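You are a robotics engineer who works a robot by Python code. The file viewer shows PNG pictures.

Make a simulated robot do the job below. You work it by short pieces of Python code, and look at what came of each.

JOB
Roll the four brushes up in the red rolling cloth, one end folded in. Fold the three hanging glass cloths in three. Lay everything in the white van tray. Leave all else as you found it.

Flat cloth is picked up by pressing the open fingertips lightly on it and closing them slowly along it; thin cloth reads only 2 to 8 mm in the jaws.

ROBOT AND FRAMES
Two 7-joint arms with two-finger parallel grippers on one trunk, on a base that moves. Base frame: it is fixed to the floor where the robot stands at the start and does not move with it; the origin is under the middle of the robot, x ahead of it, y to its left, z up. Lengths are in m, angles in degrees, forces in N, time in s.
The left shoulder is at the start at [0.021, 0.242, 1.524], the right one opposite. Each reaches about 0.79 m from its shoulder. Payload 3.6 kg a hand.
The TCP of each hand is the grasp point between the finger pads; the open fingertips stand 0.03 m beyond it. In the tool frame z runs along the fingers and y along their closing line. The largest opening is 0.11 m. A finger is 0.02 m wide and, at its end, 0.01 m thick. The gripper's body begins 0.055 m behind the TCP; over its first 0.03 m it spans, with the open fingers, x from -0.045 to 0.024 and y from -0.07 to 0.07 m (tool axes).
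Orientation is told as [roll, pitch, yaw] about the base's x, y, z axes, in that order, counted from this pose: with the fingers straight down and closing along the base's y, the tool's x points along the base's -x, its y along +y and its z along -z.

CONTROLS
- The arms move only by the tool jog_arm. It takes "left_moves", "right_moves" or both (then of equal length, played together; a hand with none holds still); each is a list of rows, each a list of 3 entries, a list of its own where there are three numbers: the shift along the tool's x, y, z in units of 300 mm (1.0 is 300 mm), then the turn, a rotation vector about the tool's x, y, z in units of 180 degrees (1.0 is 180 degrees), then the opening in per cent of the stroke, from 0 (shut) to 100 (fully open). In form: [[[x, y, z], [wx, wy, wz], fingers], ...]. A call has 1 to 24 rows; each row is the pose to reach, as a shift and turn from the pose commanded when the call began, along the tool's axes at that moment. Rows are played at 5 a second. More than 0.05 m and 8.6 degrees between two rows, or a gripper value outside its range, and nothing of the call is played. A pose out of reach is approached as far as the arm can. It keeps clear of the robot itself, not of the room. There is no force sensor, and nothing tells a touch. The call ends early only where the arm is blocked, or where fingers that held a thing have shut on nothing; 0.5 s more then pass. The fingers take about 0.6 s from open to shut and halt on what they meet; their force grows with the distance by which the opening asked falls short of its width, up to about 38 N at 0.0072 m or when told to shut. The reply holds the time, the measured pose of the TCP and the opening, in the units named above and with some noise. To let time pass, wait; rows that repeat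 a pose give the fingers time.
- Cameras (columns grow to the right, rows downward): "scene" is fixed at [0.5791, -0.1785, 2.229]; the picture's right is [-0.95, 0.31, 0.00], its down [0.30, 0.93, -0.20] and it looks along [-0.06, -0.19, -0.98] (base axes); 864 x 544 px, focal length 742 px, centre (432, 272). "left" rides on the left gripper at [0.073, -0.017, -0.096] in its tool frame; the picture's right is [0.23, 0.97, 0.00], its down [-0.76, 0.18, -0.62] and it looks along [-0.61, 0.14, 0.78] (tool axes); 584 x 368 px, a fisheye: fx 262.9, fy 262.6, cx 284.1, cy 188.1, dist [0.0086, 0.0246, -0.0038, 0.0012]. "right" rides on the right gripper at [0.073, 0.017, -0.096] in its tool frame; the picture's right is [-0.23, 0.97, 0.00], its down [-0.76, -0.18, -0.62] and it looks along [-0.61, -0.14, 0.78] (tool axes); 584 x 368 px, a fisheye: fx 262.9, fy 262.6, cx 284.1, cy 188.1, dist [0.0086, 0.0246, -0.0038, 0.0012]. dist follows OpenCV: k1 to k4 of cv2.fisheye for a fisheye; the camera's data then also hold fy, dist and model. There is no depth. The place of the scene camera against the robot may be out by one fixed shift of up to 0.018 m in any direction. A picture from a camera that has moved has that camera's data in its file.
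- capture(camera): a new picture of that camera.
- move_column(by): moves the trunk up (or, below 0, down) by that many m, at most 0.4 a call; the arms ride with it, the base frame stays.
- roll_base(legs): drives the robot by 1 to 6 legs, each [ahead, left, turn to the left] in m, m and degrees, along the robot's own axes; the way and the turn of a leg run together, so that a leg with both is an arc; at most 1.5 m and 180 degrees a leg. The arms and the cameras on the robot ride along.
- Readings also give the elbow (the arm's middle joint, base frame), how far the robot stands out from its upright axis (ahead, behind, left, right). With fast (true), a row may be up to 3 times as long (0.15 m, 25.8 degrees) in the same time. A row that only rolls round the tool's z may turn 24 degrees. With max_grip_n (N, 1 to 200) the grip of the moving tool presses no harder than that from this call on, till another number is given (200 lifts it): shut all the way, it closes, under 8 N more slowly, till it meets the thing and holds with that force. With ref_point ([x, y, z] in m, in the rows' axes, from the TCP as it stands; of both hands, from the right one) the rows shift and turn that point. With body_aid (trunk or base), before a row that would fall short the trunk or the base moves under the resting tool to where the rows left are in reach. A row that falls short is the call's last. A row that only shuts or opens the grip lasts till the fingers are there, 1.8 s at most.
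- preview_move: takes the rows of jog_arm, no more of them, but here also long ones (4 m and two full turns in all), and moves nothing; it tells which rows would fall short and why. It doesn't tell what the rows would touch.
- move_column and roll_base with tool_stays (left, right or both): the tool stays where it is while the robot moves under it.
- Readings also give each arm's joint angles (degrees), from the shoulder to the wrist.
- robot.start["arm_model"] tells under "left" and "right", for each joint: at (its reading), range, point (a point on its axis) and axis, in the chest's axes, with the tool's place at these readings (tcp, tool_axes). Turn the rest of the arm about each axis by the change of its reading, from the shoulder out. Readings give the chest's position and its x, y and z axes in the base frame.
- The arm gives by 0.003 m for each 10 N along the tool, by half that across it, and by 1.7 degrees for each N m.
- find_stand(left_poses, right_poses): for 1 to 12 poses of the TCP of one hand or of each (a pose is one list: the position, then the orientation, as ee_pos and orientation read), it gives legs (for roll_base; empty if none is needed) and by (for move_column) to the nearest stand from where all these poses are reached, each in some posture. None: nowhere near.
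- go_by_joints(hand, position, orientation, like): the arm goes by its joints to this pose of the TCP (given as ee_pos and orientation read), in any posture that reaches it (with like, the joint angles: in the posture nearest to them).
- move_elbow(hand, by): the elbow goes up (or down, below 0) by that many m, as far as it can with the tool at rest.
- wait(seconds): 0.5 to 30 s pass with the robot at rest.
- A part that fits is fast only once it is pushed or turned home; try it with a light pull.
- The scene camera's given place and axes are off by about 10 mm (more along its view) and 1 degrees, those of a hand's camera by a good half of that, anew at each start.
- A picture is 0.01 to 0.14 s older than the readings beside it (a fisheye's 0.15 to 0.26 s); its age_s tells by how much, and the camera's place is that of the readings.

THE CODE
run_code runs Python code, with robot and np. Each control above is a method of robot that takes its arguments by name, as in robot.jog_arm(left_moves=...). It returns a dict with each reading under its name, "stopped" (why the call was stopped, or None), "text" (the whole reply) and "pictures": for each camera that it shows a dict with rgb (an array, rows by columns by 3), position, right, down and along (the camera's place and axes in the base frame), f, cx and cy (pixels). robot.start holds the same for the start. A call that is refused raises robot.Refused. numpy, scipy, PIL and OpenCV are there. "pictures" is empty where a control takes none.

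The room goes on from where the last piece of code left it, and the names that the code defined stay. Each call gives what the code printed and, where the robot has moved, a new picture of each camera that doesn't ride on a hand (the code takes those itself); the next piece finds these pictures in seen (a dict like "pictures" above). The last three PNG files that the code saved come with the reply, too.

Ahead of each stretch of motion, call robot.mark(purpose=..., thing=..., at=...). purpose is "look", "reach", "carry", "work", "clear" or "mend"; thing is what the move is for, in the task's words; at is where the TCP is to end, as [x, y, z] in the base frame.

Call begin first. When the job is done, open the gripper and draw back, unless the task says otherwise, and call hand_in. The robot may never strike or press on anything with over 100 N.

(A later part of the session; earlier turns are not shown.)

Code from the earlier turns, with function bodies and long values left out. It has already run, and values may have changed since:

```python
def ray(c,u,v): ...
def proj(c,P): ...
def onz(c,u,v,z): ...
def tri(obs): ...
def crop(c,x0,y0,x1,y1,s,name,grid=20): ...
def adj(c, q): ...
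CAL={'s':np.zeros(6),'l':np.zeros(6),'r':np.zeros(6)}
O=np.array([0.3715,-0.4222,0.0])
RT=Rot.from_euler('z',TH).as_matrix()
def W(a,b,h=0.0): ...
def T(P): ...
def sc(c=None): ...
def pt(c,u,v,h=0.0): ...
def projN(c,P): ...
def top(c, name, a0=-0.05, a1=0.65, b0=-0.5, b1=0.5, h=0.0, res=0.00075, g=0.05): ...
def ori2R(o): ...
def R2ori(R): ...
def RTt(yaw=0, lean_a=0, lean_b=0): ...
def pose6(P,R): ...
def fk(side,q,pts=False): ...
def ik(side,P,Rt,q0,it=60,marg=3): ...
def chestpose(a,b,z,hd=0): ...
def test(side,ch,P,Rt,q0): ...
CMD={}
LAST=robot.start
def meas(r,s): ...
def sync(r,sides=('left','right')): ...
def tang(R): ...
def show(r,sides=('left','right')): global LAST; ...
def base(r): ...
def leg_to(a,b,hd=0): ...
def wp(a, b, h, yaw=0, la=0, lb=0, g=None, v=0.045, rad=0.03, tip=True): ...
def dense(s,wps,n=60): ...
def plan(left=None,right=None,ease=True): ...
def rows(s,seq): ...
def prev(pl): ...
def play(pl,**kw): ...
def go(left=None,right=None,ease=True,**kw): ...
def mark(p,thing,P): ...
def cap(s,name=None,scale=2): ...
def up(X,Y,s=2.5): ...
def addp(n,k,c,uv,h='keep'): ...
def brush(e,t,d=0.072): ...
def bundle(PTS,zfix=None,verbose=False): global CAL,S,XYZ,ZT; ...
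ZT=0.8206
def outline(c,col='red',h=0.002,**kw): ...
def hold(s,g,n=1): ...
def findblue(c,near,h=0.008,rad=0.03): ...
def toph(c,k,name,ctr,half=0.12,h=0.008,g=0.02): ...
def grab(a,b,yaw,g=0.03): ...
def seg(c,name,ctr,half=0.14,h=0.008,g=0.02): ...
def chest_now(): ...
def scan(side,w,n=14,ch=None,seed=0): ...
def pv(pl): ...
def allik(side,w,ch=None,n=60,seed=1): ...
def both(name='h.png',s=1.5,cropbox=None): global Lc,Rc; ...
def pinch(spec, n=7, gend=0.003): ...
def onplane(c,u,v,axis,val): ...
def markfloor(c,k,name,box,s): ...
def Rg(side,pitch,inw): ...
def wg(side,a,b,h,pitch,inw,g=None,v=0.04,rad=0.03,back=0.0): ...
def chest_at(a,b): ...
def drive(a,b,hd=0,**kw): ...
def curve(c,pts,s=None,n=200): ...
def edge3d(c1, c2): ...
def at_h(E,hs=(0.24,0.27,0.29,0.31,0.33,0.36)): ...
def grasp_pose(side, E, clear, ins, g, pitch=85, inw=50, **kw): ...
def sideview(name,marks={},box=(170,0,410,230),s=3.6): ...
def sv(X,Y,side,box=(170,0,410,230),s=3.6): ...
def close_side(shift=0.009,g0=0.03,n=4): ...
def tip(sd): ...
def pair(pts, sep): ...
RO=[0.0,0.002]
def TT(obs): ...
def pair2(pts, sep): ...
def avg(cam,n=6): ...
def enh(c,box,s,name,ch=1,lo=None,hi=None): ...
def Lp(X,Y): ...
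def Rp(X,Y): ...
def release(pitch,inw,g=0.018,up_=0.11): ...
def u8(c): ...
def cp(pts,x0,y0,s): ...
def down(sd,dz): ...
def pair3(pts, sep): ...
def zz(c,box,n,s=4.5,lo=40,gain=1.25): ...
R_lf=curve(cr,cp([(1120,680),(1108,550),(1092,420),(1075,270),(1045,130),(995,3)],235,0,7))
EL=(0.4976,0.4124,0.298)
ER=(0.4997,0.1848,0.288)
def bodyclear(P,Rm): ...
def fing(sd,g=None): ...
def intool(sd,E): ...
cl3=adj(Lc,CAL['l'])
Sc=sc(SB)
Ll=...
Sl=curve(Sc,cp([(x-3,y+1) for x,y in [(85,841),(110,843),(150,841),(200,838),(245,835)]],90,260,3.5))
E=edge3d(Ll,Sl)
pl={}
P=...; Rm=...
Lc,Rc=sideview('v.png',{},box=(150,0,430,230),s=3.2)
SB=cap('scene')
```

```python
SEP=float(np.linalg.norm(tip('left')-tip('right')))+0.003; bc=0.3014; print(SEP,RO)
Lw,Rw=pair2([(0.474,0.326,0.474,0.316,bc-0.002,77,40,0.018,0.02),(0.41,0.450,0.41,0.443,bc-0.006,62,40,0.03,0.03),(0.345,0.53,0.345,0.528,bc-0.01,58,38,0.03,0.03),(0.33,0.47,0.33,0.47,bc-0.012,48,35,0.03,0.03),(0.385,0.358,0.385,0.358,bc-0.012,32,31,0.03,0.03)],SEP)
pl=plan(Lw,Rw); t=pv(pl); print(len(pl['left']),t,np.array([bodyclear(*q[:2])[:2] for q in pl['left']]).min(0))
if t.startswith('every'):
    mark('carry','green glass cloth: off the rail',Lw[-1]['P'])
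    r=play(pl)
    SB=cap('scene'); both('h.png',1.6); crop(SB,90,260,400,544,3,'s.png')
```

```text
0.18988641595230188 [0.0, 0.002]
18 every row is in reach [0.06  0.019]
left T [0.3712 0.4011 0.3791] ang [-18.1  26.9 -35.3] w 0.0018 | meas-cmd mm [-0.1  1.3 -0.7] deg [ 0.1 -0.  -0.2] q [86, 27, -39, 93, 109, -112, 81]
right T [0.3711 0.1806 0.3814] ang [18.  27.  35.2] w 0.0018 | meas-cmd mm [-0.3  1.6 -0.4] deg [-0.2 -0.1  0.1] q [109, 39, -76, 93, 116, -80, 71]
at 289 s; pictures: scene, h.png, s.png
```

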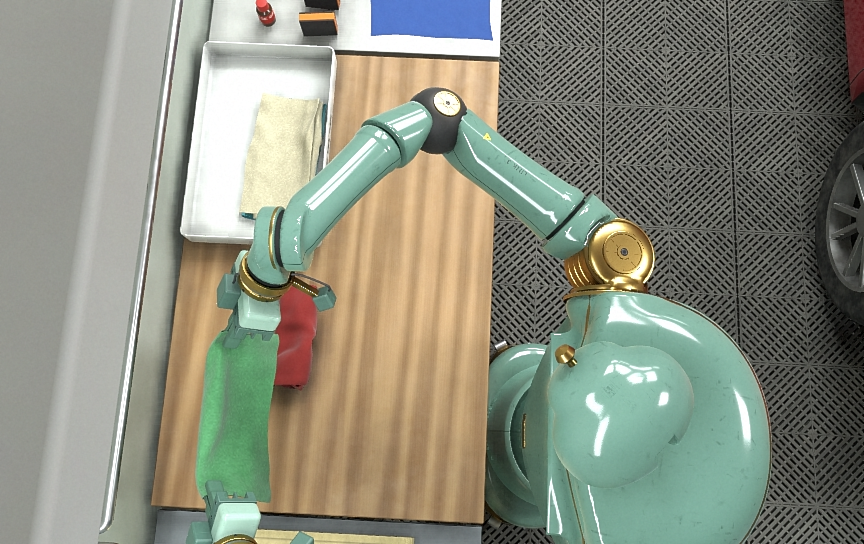

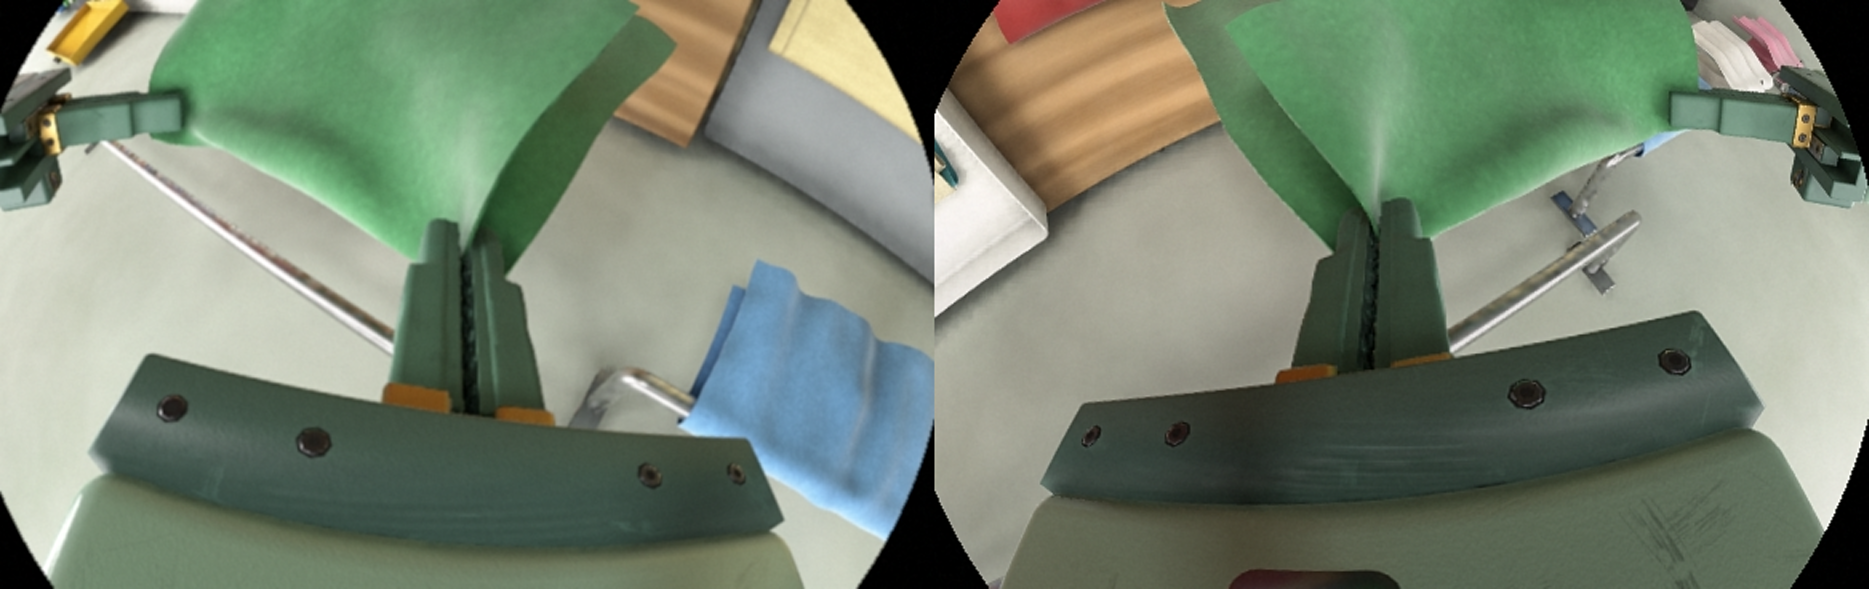

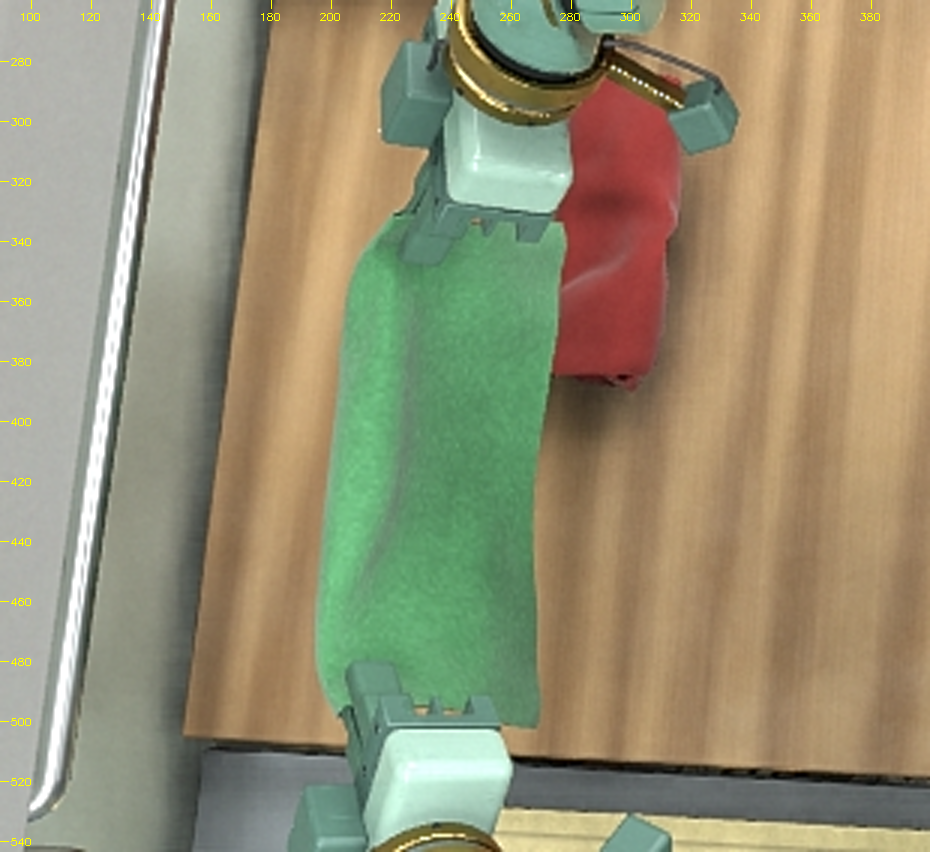

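```python
cl=adj(Lc,CAL['l']); cr=adj(Rc,CAL['r']); Sc=sc(SB)
print('short L',TT([(cl,*up(638,5,1.6)),(Sc,*cp([(538,727)],90,260,3)[0])]),'short R',TT([(cr,*up(1227-934.4,27,1.6)),(Sc,*cp([(563,225)],90,260,3)[0])]))
for b in (0.40,0.41,0.42): print('long L',np.round(onplane(cl,*up(676,44,1.6),1,b),3))
for b in (0.16,0.17,0.18): print('long R',np.round(onplane(cr,*up(1165-934.4,5,1.6),1,b),3))
print(tip('left'),tip('right'),T(cl['position']),T(cr['position']))
mark('carry','green glass cloth',W(0.385,-0.21,0.38))
r=drive(-0.216,-0.207,0)
print(tip('left'),tip('right'))
SB=cap('scene'); both('h.png',1.6); crop(SB,170,0,400,280,3.5,'s.png')
```

```text
short L (array([0.3242, 0.4079, 0.2739]), [0.0003, 0.0003]) short R (array([0.33  , 0.1711, 0.3011]), [0.0011, 0.0011])
long L [ 0.499  0.4   -0.055]
long L [0.429 0.41  0.084]
long L [0.359 0.42  0.223]
long R [0.336 0.16  0.247]
long R [0.383 0.17  0.127]
long R [0.429 0.18  0.007]
[0.385  0.3843 0.358 ] [0.385  0.1945 0.36  ] [0.2612 0.4339 0.4161] [0.2668 0.1451 0.4261]
left T [ 0.369  -0.1101  0.3799] ang [-18.8  26.5 -35.7] w 0.0018 | meas-cmd mm [0. 0. 0.] deg [0. 0. 0.] q [86, 27, -39, 93, 109, -112, 81]
right T [ 0.3662 -0.3311  0.3815] ang [17.3 27.5 35. ] w 0.0018 | meas-cmd mm [0. 0. 0.] deg [0. 0. 0.] q [109, 39, -76, 93, 116, -80, 70]
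base T [-0.2185 -0.2106] hd -0.9 chest [-0.1637 -0.2159  0.3627] 1.1833 out [0.61, 0.29, 0.44, 0.49] t 292.2
[ 0.3824 -0.1258  0.3581] [ 0.38   -0.3159  0.3597]
at 292 s; pictures: scene, h.png, s.png
```

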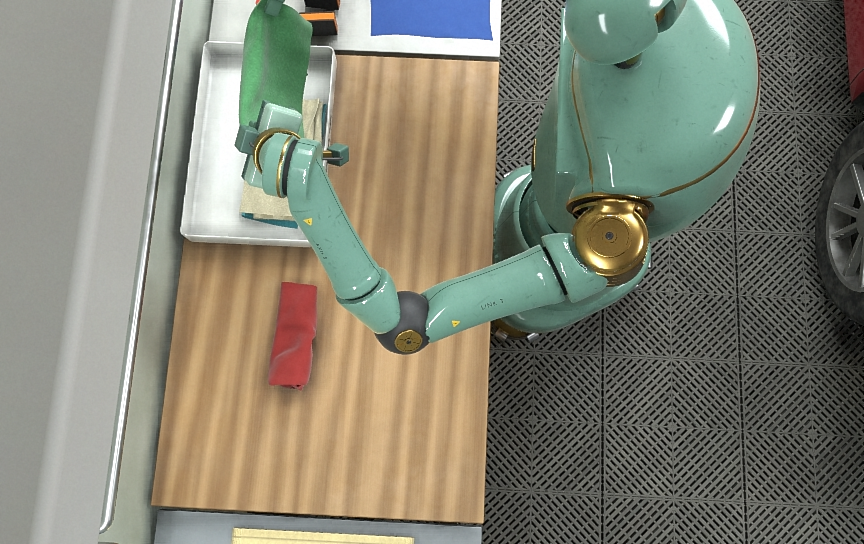

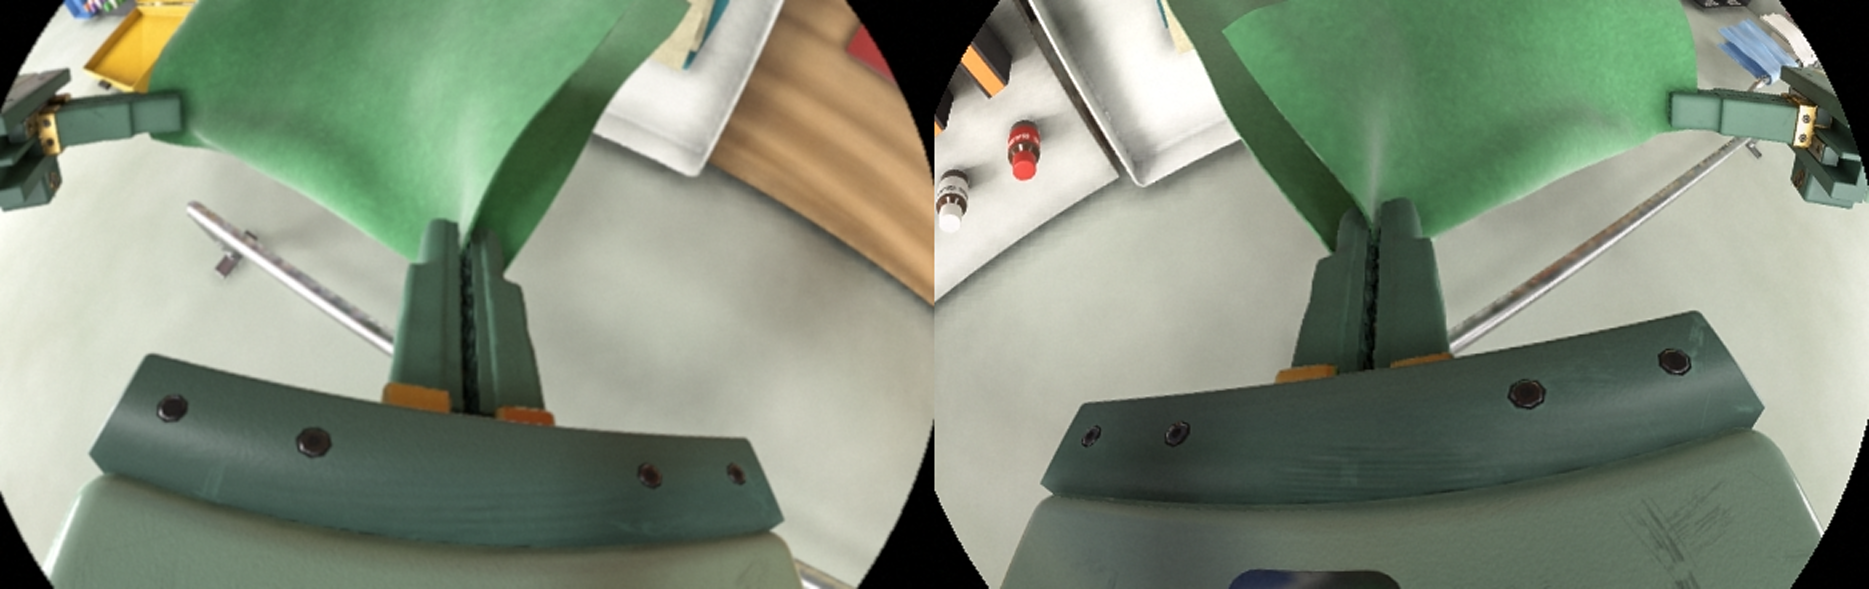

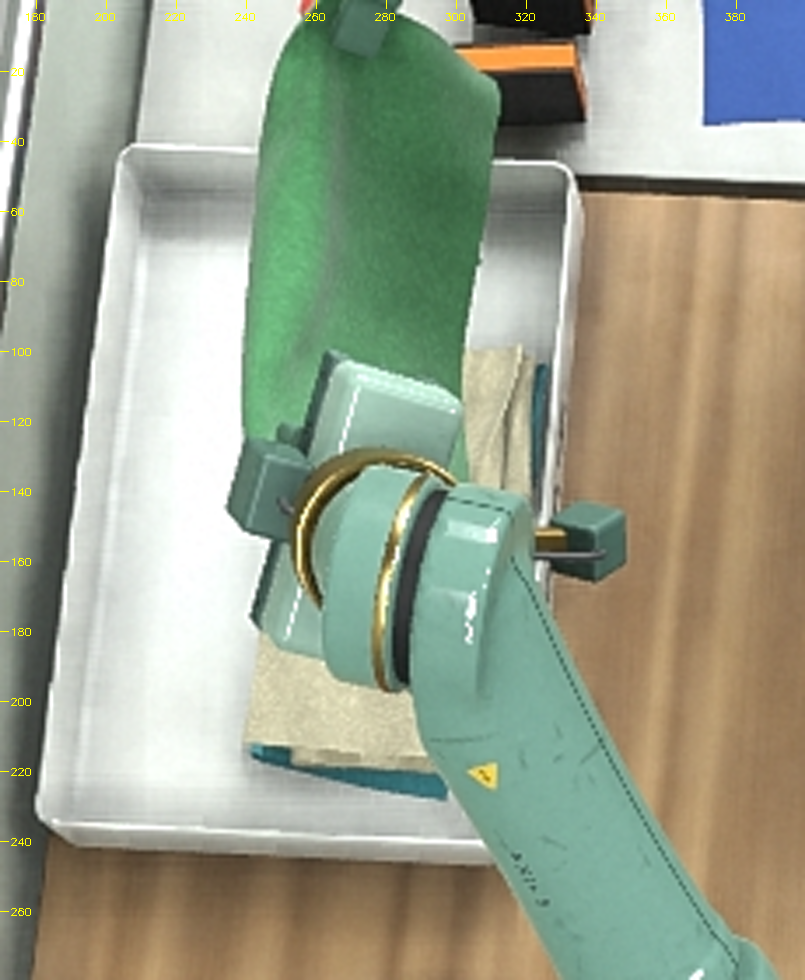

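```python
import time; time.sleep(2)
SB=cap('scene'); both('h.png',1.6); Sa=avg('scene',5); crop(u8(Sa),220,0,350,230,4.5,'s.png')
crop(Lc,270,0,470,180,5,'l.png',10)
```

```text
at 293 s; pictures: h.png, s.png, l.png
```

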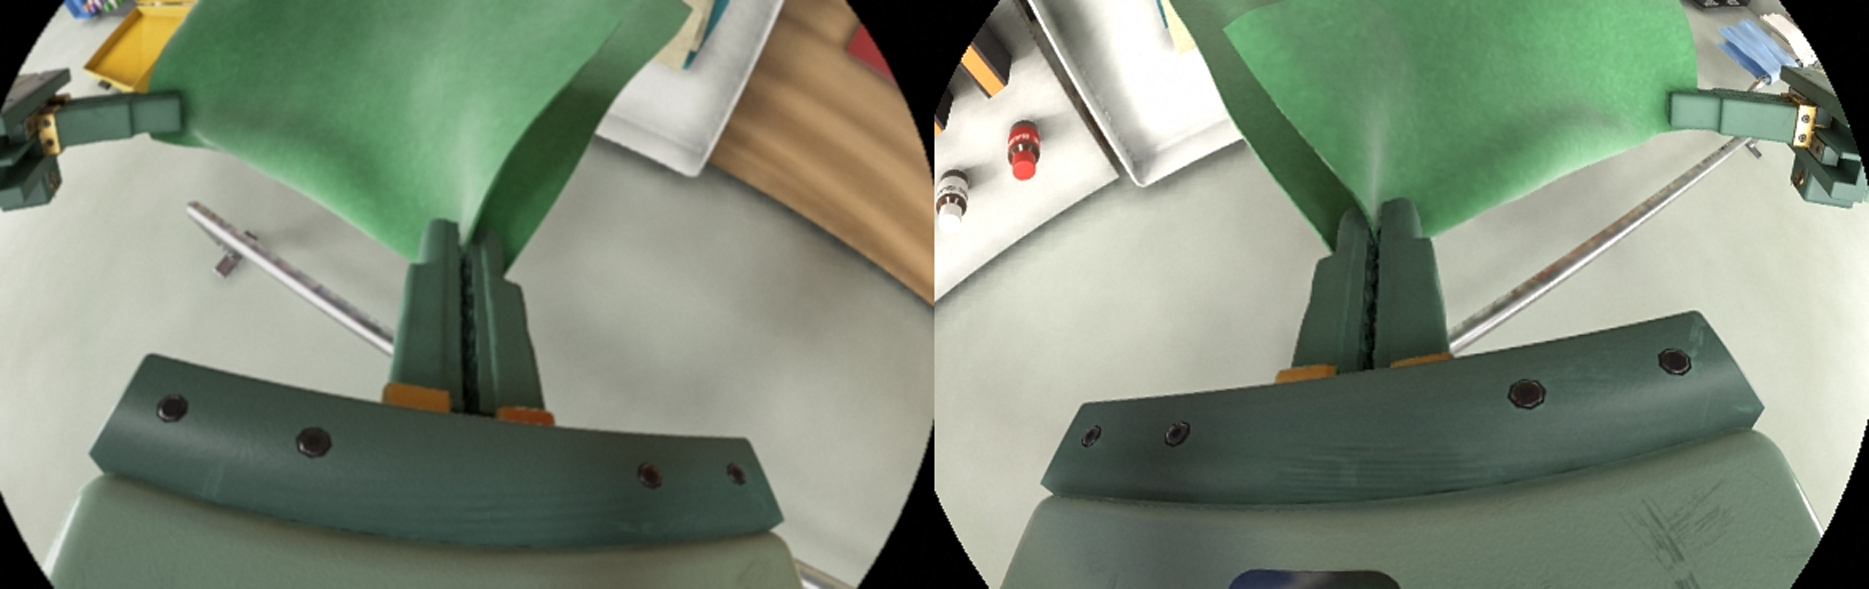

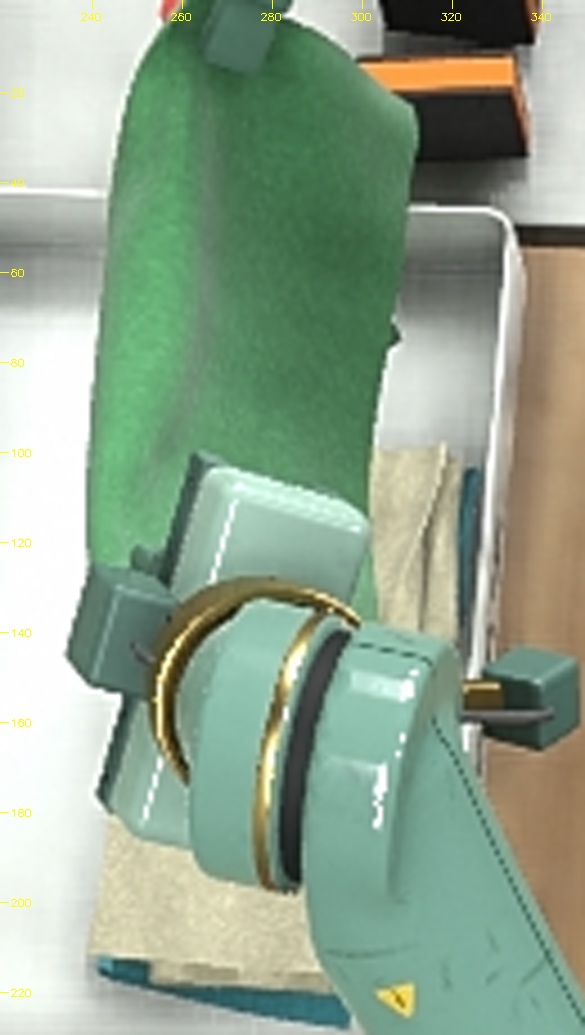

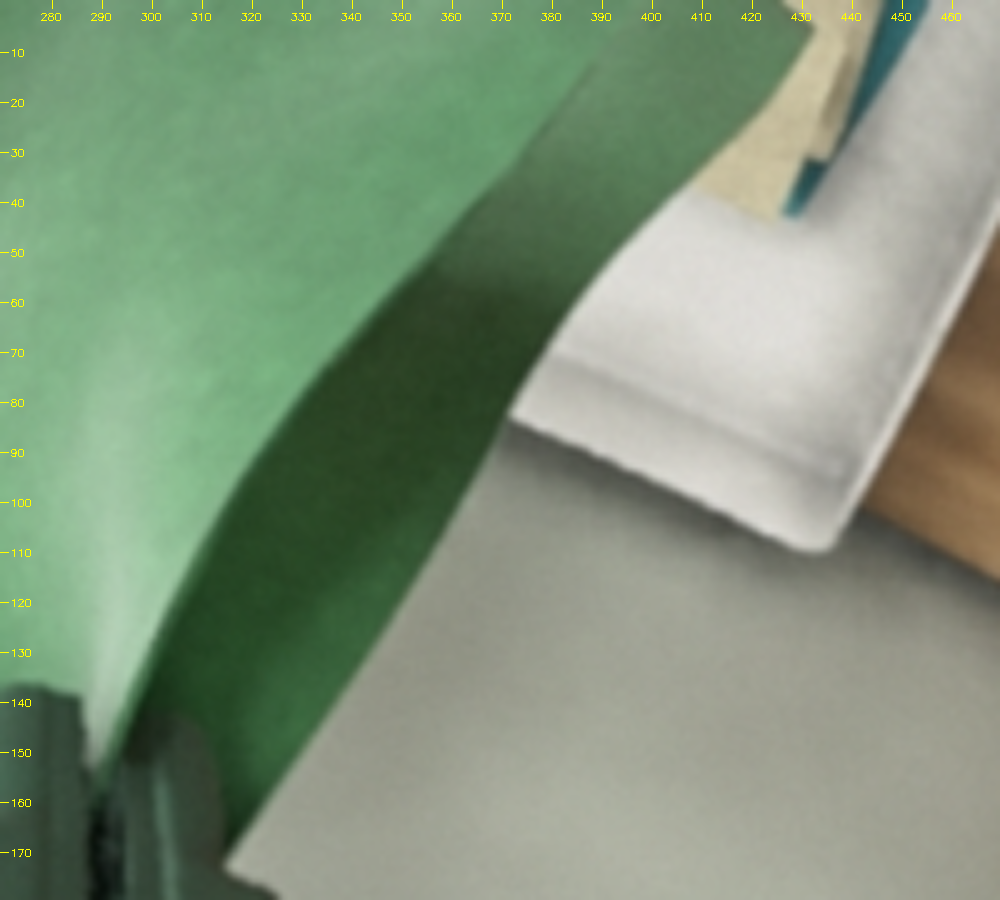

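```python
cl=adj(Lc,CAL['l']); cr=adj(Rc,CAL['r']); Sc=sc(Sa)
print(T(Sc['position']))
for h in (0.06,0.08,0.10,0.12): print(h,'R',np.round(pt(Sc,308.4,75,h),4),'L',np.round(pt(cl,432,6,h),4))
print('short R',TT([(cr,*up(1226-934.4,29,1.6)),(Sc,*cp([(414,108)],220,0,4.5)[0])]))
print('cream far-left corner by left cam',pt(cl,426,44,0.008),' by scene',pt(Sc,*cp([(92,955)],220,0,4.5)[0],0.008))
print('teal far-left corner by left cam',pt(cl,428,43,0.005))
for X,Y in [(95,540),(95,450),(105,300),(115,150),(135,70)]: print('crest',np.round(pt(Sc,*cp([(X,Y)],220,0,4.5)[0],0.345),3))
```

```text
[0.0985 0.2963 1.3851]
0.06 R [ 0.373  -0.3638  0.06  ] L [ 0.4039 -0.0994  0.06  ]
0.08 R [ 0.3689 -0.3538  0.08  ] L [ 0.3958 -0.098   0.08  ]
0.1 R [ 0.3648 -0.3439  0.1   ] L [ 0.3877 -0.0967  0.1   ]
0.12 R [ 0.3606 -0.3339  0.12  ] L [ 0.3796 -0.0953  0.12  ]
short R (array([ 0.3278, -0.3375,  0.2942]), [0.0003, 0.0003])
cream far-left corner by left cam [ 0.492  -0.0931  0.008 ]  by scene [ 0.4893 -0.0967  0.008 ]
teal far-left corner by left cam [ 0.4904 -0.0908  0.005 ]
crest [ 0.409 -0.144  0.345]
crest [ 0.412 -0.176  0.345]
crest [ 0.415 -0.23   0.345]
crest [ 0.417 -0.286  0.345]
crest [ 0.414 -0.317  0.345]
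at 293 s; pictures: none, as the robot has not moved
```

```python
def handpts(g=0.002):
    p=[[x,y,z] for x in np.linspace(-0.045,0.024,5) for y in np.linspace(-0.07,0.07,15) for z in (-0.055,-0.07,-0.085,-0.11) if abs(y)>0.069 or x<-0.044 or x>0.023 or z>-0.056]
    p+=[[x,s*(g/2+t),z] for x in (-0.01,0.01) for s in (1,-1) for z,t in ((0.03,0.01),(0.01,0.011),(0.005,0.014),(-0.02,0.017),(-0.05,0.02))]
    p+=[[0.073+dx,dy,-0.096+dz] for dx in (-0.015,0.018) for dy in (-0.035,0.035) for dz in (-0.02,0.01)]
    p+=[[-0.06,y,z] for y in (-0.02,0.02) for z in (-0.06,-0.1)]
    return np.array(p)
def clr(P,Rm,g=0.002):
    Q=(P+handpts(g)@Rm.T-O)@RT; Q[:,2]-=ZT
    rail=np.hypot(Q[:,0]-0.513,Q[:,2]-0.377).min()-0.008
    dz=np.maximum(Q[:,2]-0.052,0); ina=(Q[:,0]>0.325)&(Q[:,0]<0.595); inb=(Q[:,1]<-0.03)&(Q[:,1]>-0.438)
    ws=[np.where(inb,np.hypot(Q[:,0]-a,dz),1).min() for a in (0.334,0.587)]+[np.where(ina,np.hypot(Q[:,1]-b,dz),1).min() for b in (-0.038,-0.43)]
    return np.round([rail]+[w-0.003 for w in ws]+[0.6-Q[:,0].max()],3)
def clrpl(pl): return {s:np.min([clr(q[0],q[1],q[2] if q[2] is not None else 0.002) for q in pl[s]],0).tolist() for s in pl}
bc=-0.2125
Lw,Rw=pair2([(0.44,0.318,0.436,0.321,bc-0.002,45,32,0.022,0.02),(0.474,0.292,0.470,0.295,bc,50,33,0.014,0.008)],SEP)
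pl=plan(Lw,Rw); print(len(pl['left']),pv(pl),clrpl(pl))
for pi,inw in ((30,31),(25,28),(30,25)):
    a,b=pair2([(0.466,0.036,0.448,0.036,bc,pi,inw,0.01,0.01)],SEP); print(pi,inw,clr(a[0]['P'],a[0]['R']),clr(b[0]['P'],b[0]['R']))
```

```text
8 every row is in reach {'left': [0.038, 0.242, 0.253, 0.218, 0.382, 0.115], 'right': [0.038, 0.223, 0.259, 0.352, 0.225, 0.119]}
30 31 [0.195 0.038 0.107 0.01  0.3   0.113] [0.201 0.009 0.122 0.257 0.017 0.131]
25 28 [0.186 0.024 0.107 0.018 0.296 0.109] [0.192 0.023 0.121 0.255 0.023 0.127]
30 25 [0.194 0.016 0.107 0.014 0.289 0.119] [0.201 0.018 0.125 0.247 0.025 0.137]
at 293 s; pictures: scene
```

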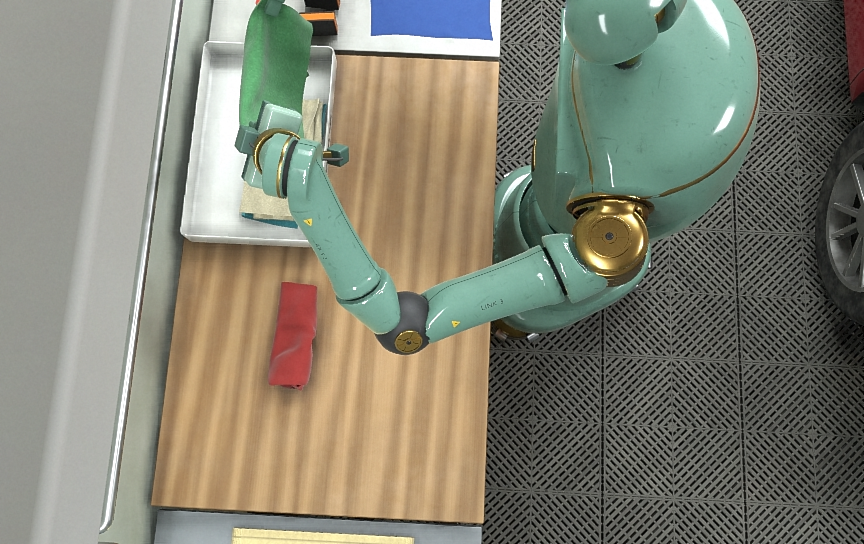

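```python
mark('carry','green glass cloth',Lw[-1]['P'])
r=play(pl); time.sleep(1.5)
Sa=avg('scene',4); both('h.png',1.6); crop(u8(Sa),170,0,350,250,4.2,'s.png')
```

```text
left T [ 0.4547 -0.1016  0.3072] ang [-32.8  40.  -45.2] w 0.0018 | meas-cmd mm [-0.  -0.3 -1. ] deg [-0.   0.1  0.1] q [70, 22, -31, 86, 79, -86, 47]
right T [ 0.4512 -0.3233  0.3127] ang [32.9 39.7 45.4] w 0.0018 | meas-cmd mm [ 0.4  0.5 -0.5] deg [0.2 0.2 0.1] q [94, 35, -72, 86, 91, -56, 50]
at 297 s; pictures: scene, h.png, s.png
```

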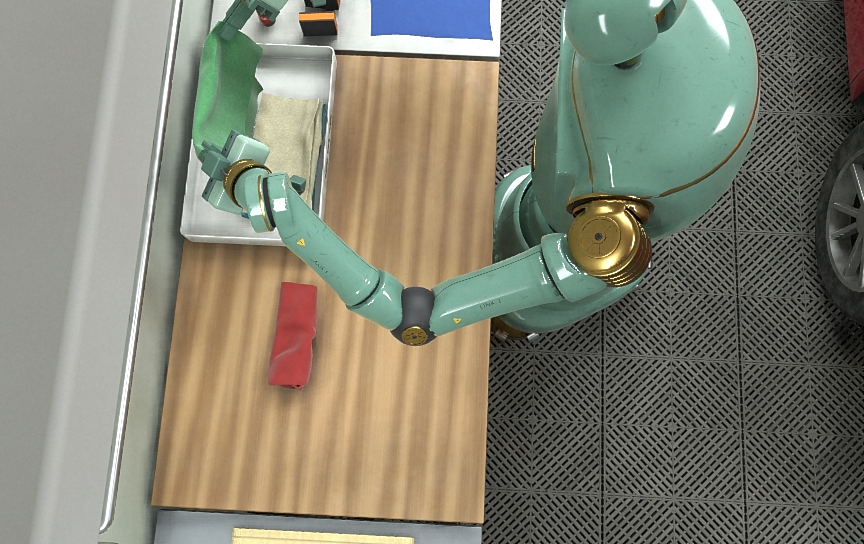

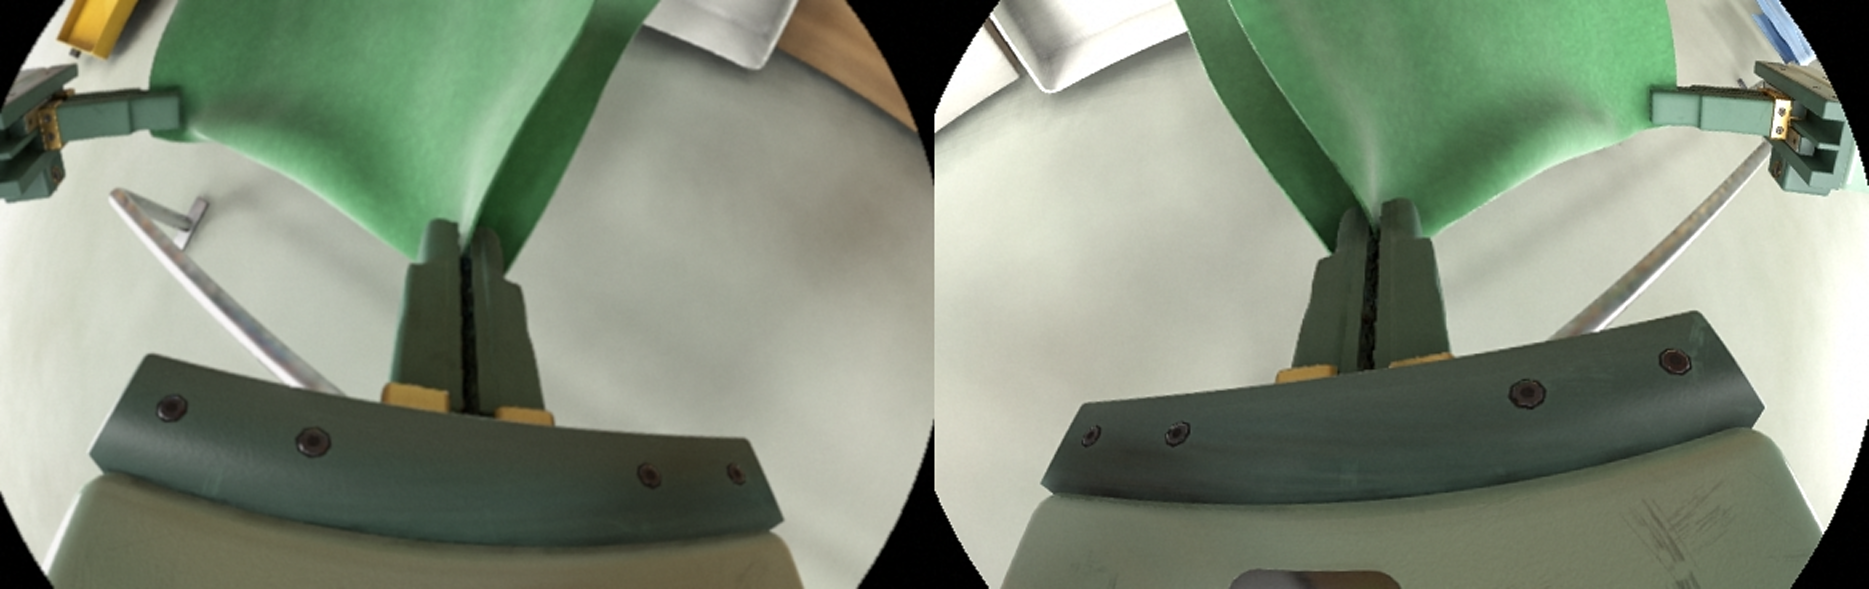

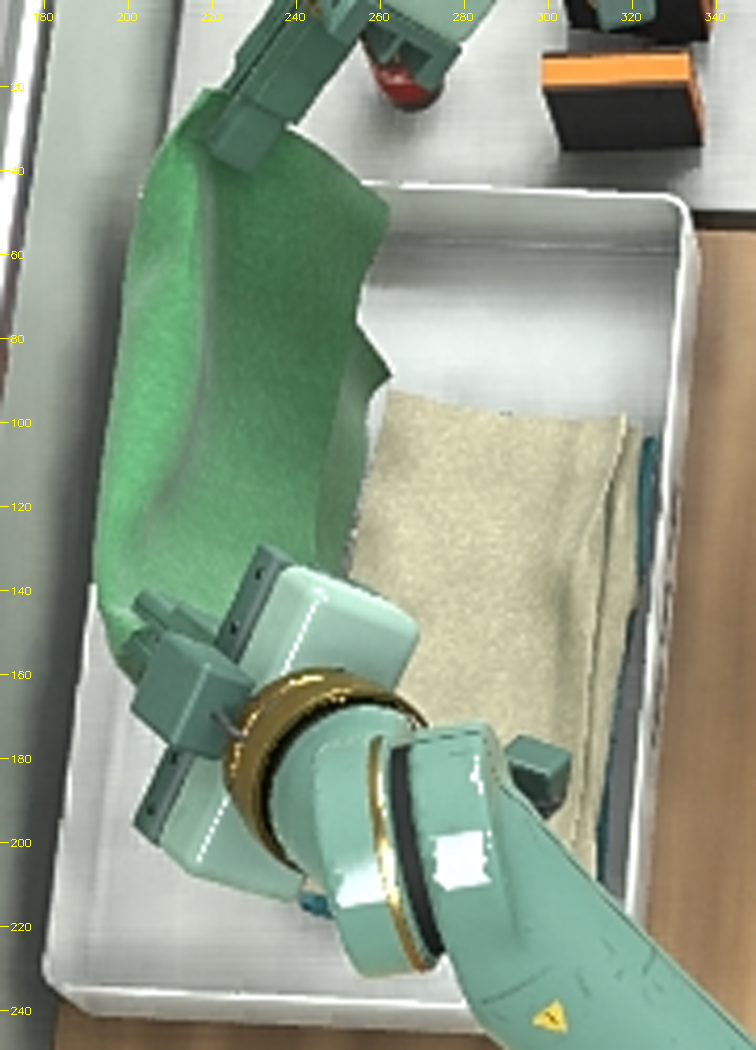

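```python
Sc=sc(Sa)
for X,Y in [(391,377),(367,400),(365,480),(345,560)]: print(np.round(pt(Sc,*cp([(X,Y)],170,0,4.2)[0],0.035),3))
Lw,Rw=pair2([(0.467,0.272,0.464,0.275,bc,50,33,0.014,0.008),(0.436,0.246,0.432,0.249,bc,47,32,0.018,0.02),(0.330,0.146,0.324,0.149,bc,36,30,0.02,0.02)],SEP)
pl=plan(Lw,Rw); t=pv(pl); print(len(pl['left']),t,clrpl(pl))
if t.startswith('every'):
    mark('work','green glass cloth: lay its bottom third in the van tray',Lw[-1]['P'])
    r=play(pl); Sa=avg('scene',4); both('h.png',1.6); seg(u8(Sa),'t.png',(0.42,-0.22),0.2,0.018)
```

```text
[ 0.465 -0.341  0.035]
[ 0.475 -0.328  0.035]
[ 0.472 -0.289  0.035]
[ 0.477 -0.249  0.035]
12 every row is in reach {'left': [0.044, 0.082, 0.236, 0.112, 0.316, 0.118], 'right': [0.044, 0.087, 0.242, 0.28, 0.146, 0.121]}
left T [ 0.3151 -0.1028  0.1666] ang [-20.2  30.7 -35.6] w 0.0018 | meas-cmd mm [ 0.4 -0.2 -0.4] deg [ 0.1 -0.2 -0.1] q [46, 33, -34, 116, 77, -92, 69]
right T [ 0.3086 -0.3218  0.1725] ang [20.  30.5 35.5] w 0.0018 | meas-cmd mm [-0.1  0.6  0.5] deg [-0.   0.1  0.1] q [82, 48, -80, 117, 75, -60, 80]
at 300 s; pictures: scene, h.png, t.png
```

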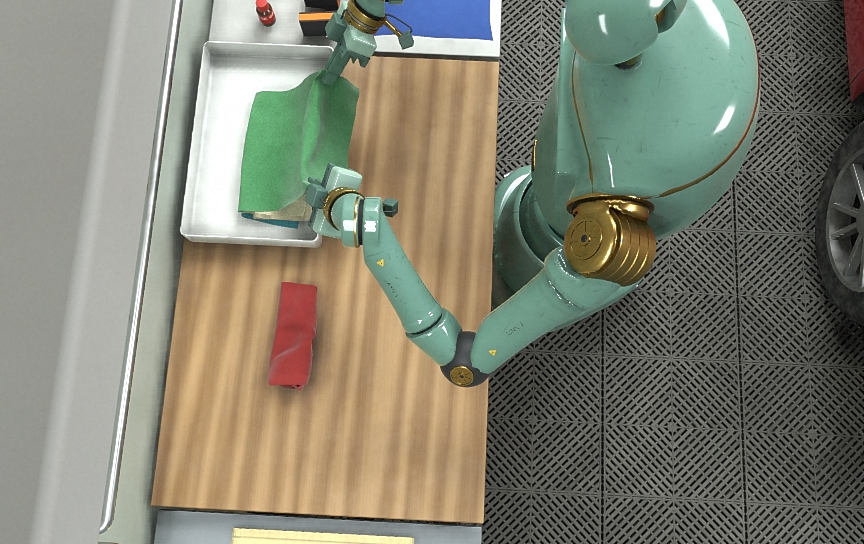

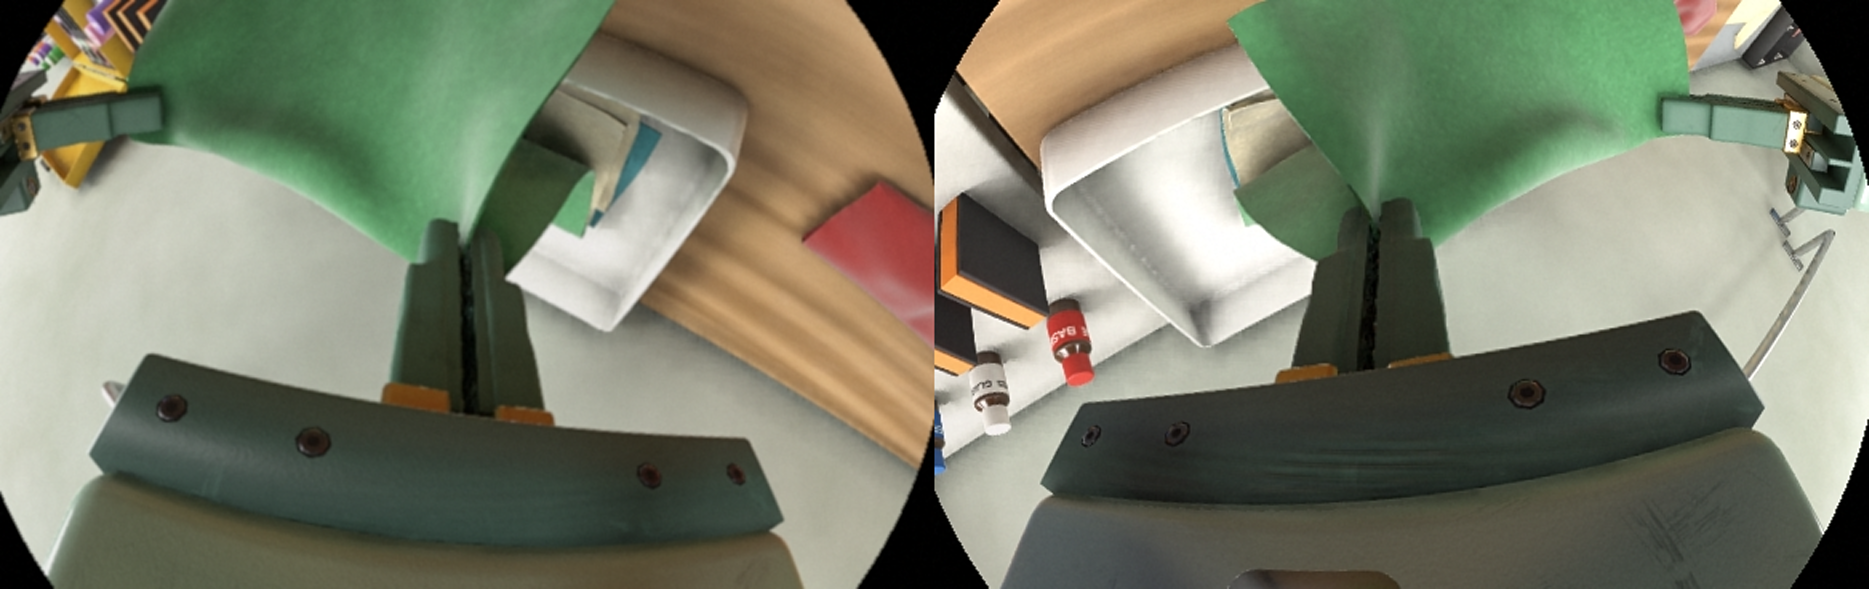

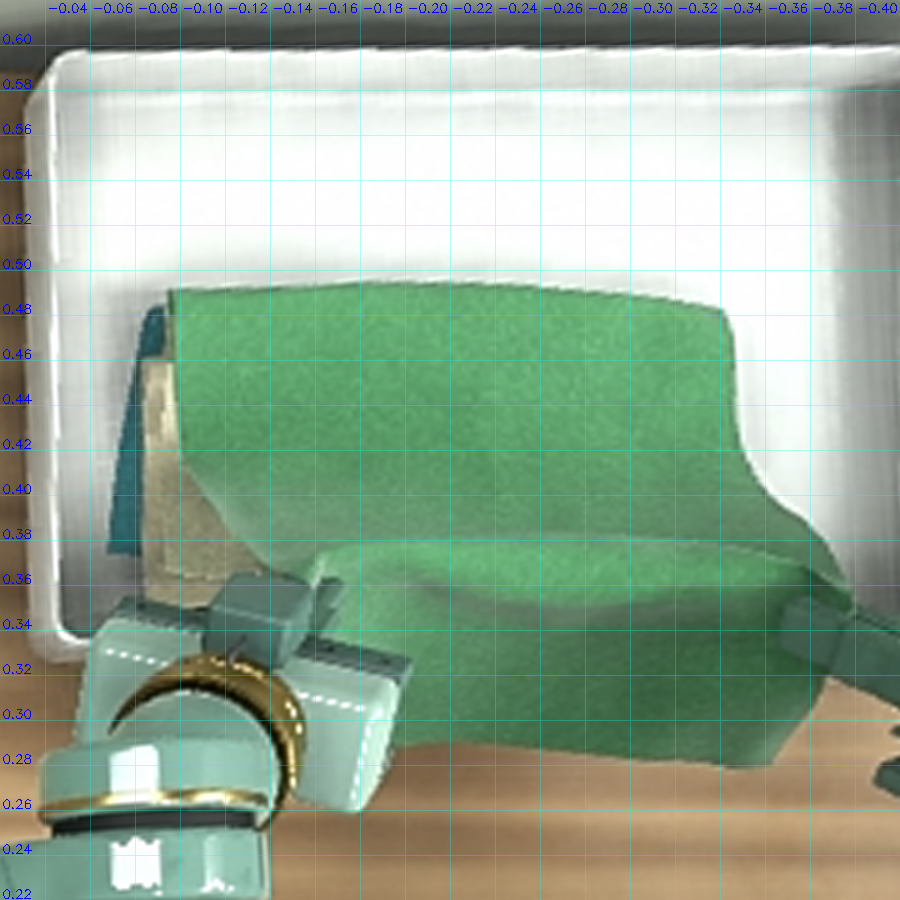

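```python
La=avg('left',4); Ra=avg('right',4); Sc=sc(Sa)
crop(u8(La),290,60,410,200,7,'l.png',10); crop(u8(Ra),170,60,290,200,7,'r.png',10); crop(u8(Sa),230,60,370,230,6,'s.png',10)
```

```text
at 300 s; pictures: l.png, r.png, s.png
```

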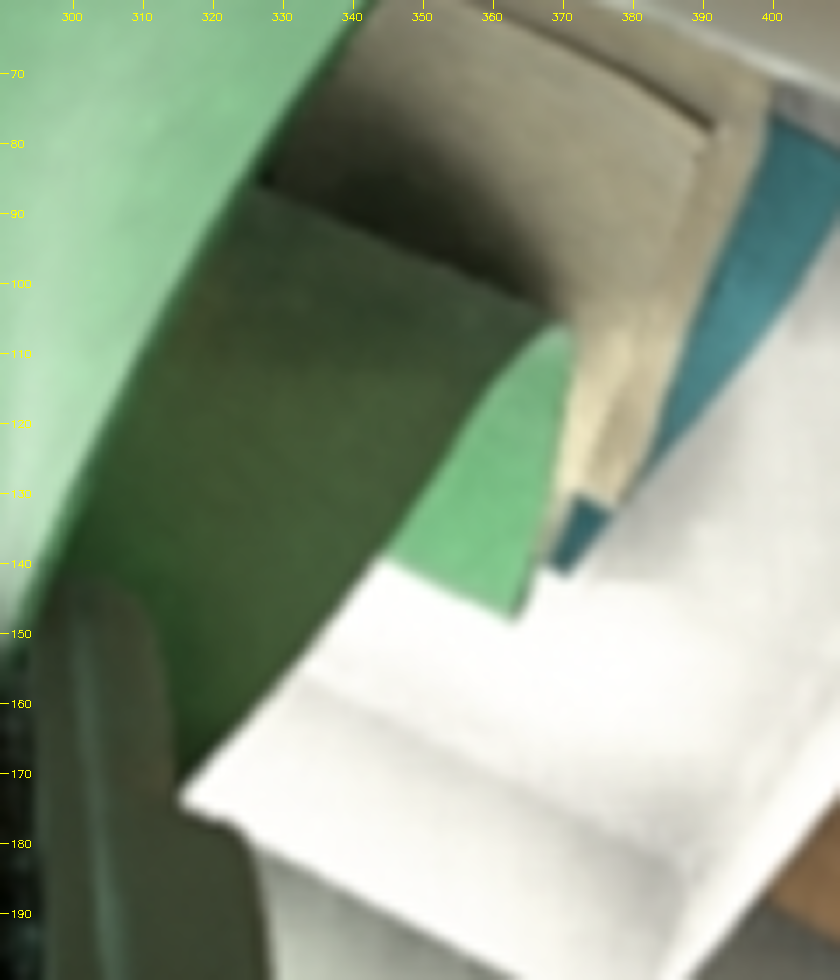

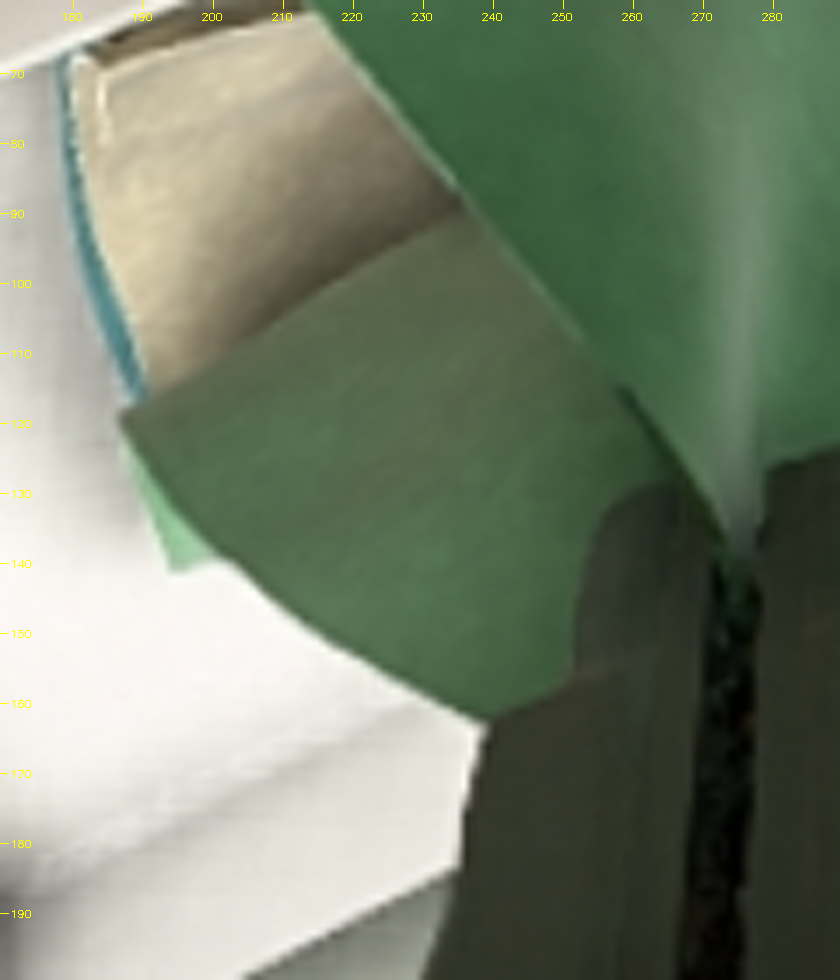

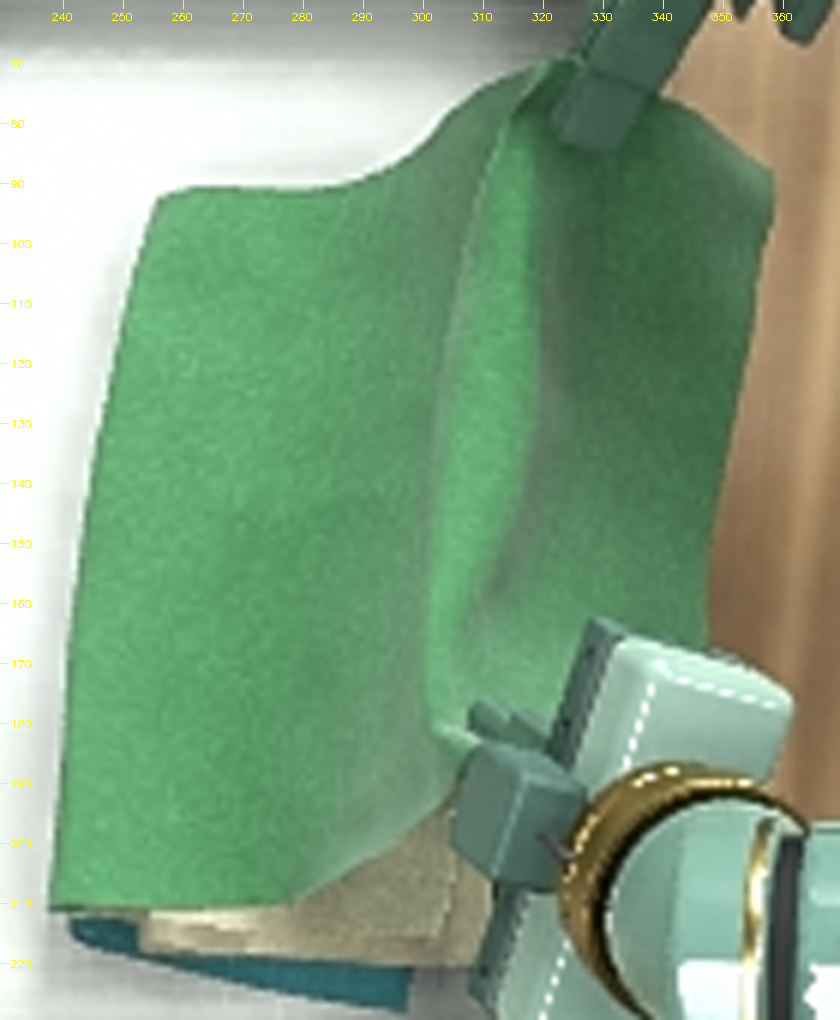

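```python
cl=adj(La,CAL['l']); cr=adj(Ra,CAL['r'])
def along_b(c,pts,b): return np.array([onplane(c,u,v,1,b) for u,v in pts])
SL=curve(Sc,cp([(50,910),(170,910),(280,905),(340,868),(400,832),(450,795),(470,755)],230,60,6))
LL=curve(cl,cp([(572,335),(550,325),(500,370),(440,470),(385,552),(300,675),(230,750),(182,797)],290,60,7))
E=edge3d(LL,SL); print('L',np.round(E[::max(1,len(E)//8)],3))
print('corner',TT([(cl,*cp([(515,620)],290,60,7)[0]),(Sc,*cp([(50,910)],230,60,6)[0])]))
SR=curve(Sc,cp([(300,190),(360,180),(410,152),(460,103),(510,73),(548,58)],230,60,6))
RR=curve(cr,cp([(120,415),(165,495),(230,560),(310,630),(400,680),(487,722)],170,60,7))
E2=edge3d(RR,SR); print('R',np.round(E2[::max(1,len(E2)//8)],3))
print('corner',TT([(cr,*cp([(173,573)],170,60,7)[0]),(Sc,*cp([(158,198)],230,60,6)[0])]))
print('R by b',np.round(along_b(Sc,cp([(158,198),(200,187),(300,190),(360,180),(410,152),(460,103),(510,73),(548,58)],230,60,6),-0.338),3))
print('L by b',np.round(along_b(Sc,cp([(50,910),(170,910),(280,905),(340,868),(400,832),(450,795),(470,755)],230,60,6),-0.099),3))
print('short R',TT([(cr,*up(1228-934.4,19,1.6)),(Sc,*cp([(773,175)],230,60,6)[0])]),tip('right'),tip('left'))
```

```text
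L [[ 0.478 -0.11  -0.03 ]
 [ 0.395 -0.104  0.047]
 [ 0.384 -0.103  0.067]
 [ 0.375 -0.101  0.084]
 [ 0.367 -0.101  0.099]
 [ 0.36  -0.1    0.112]
 [ 0.354 -0.1    0.123]
 [ 0.348 -0.1    0.133]]
corner (array([ 0.4886, -0.0939,  0.0263]), [0.0014, 0.0014])
R [[ 0.411 -0.339  0.043]
 [ 0.384 -0.341  0.074]
 [ 0.376 -0.34   0.088]
 [ 0.371 -0.338  0.099]
 [ 0.365 -0.337  0.11 ]
 [ 0.359 -0.335  0.119]
 [ 0.357 -0.332  0.126]
 [ 0.356 -0.329  0.131]]
corner (array([ 0.481 , -0.3388,  0.0214]), [0.0006, 0.0006])
R by b [[ 0.48  -0.338  0.024]
 [ 0.464 -0.338  0.034]
 [ 0.431 -0.338  0.036]
 [ 0.41  -0.338  0.046]
 [ 0.39  -0.338  0.068]
 [ 0.368 -0.338  0.104]
 [ 0.349 -0.338  0.126]
 [ 0.335 -0.338  0.137]]
L by b [[ 0.495 -0.099  0.003]
 [ 0.454 -0.099  0.011]
 [ 0.416 -0.099  0.024]
 [ 0.389 -0.099  0.068]
 [ 0.363 -0.099  0.109]
 [ 0.341 -0.099  0.148]
 [ 0.329 -0.099  0.186]]
short R (array([ 0.2712, -0.329 ,  0.0849]), [0.0004, 0.0004]) [ 0.324  -0.3074  0.151 ] [ 0.33   -0.1176  0.146 ]
at 300 s; pictures: none, as the robot has not moved
```

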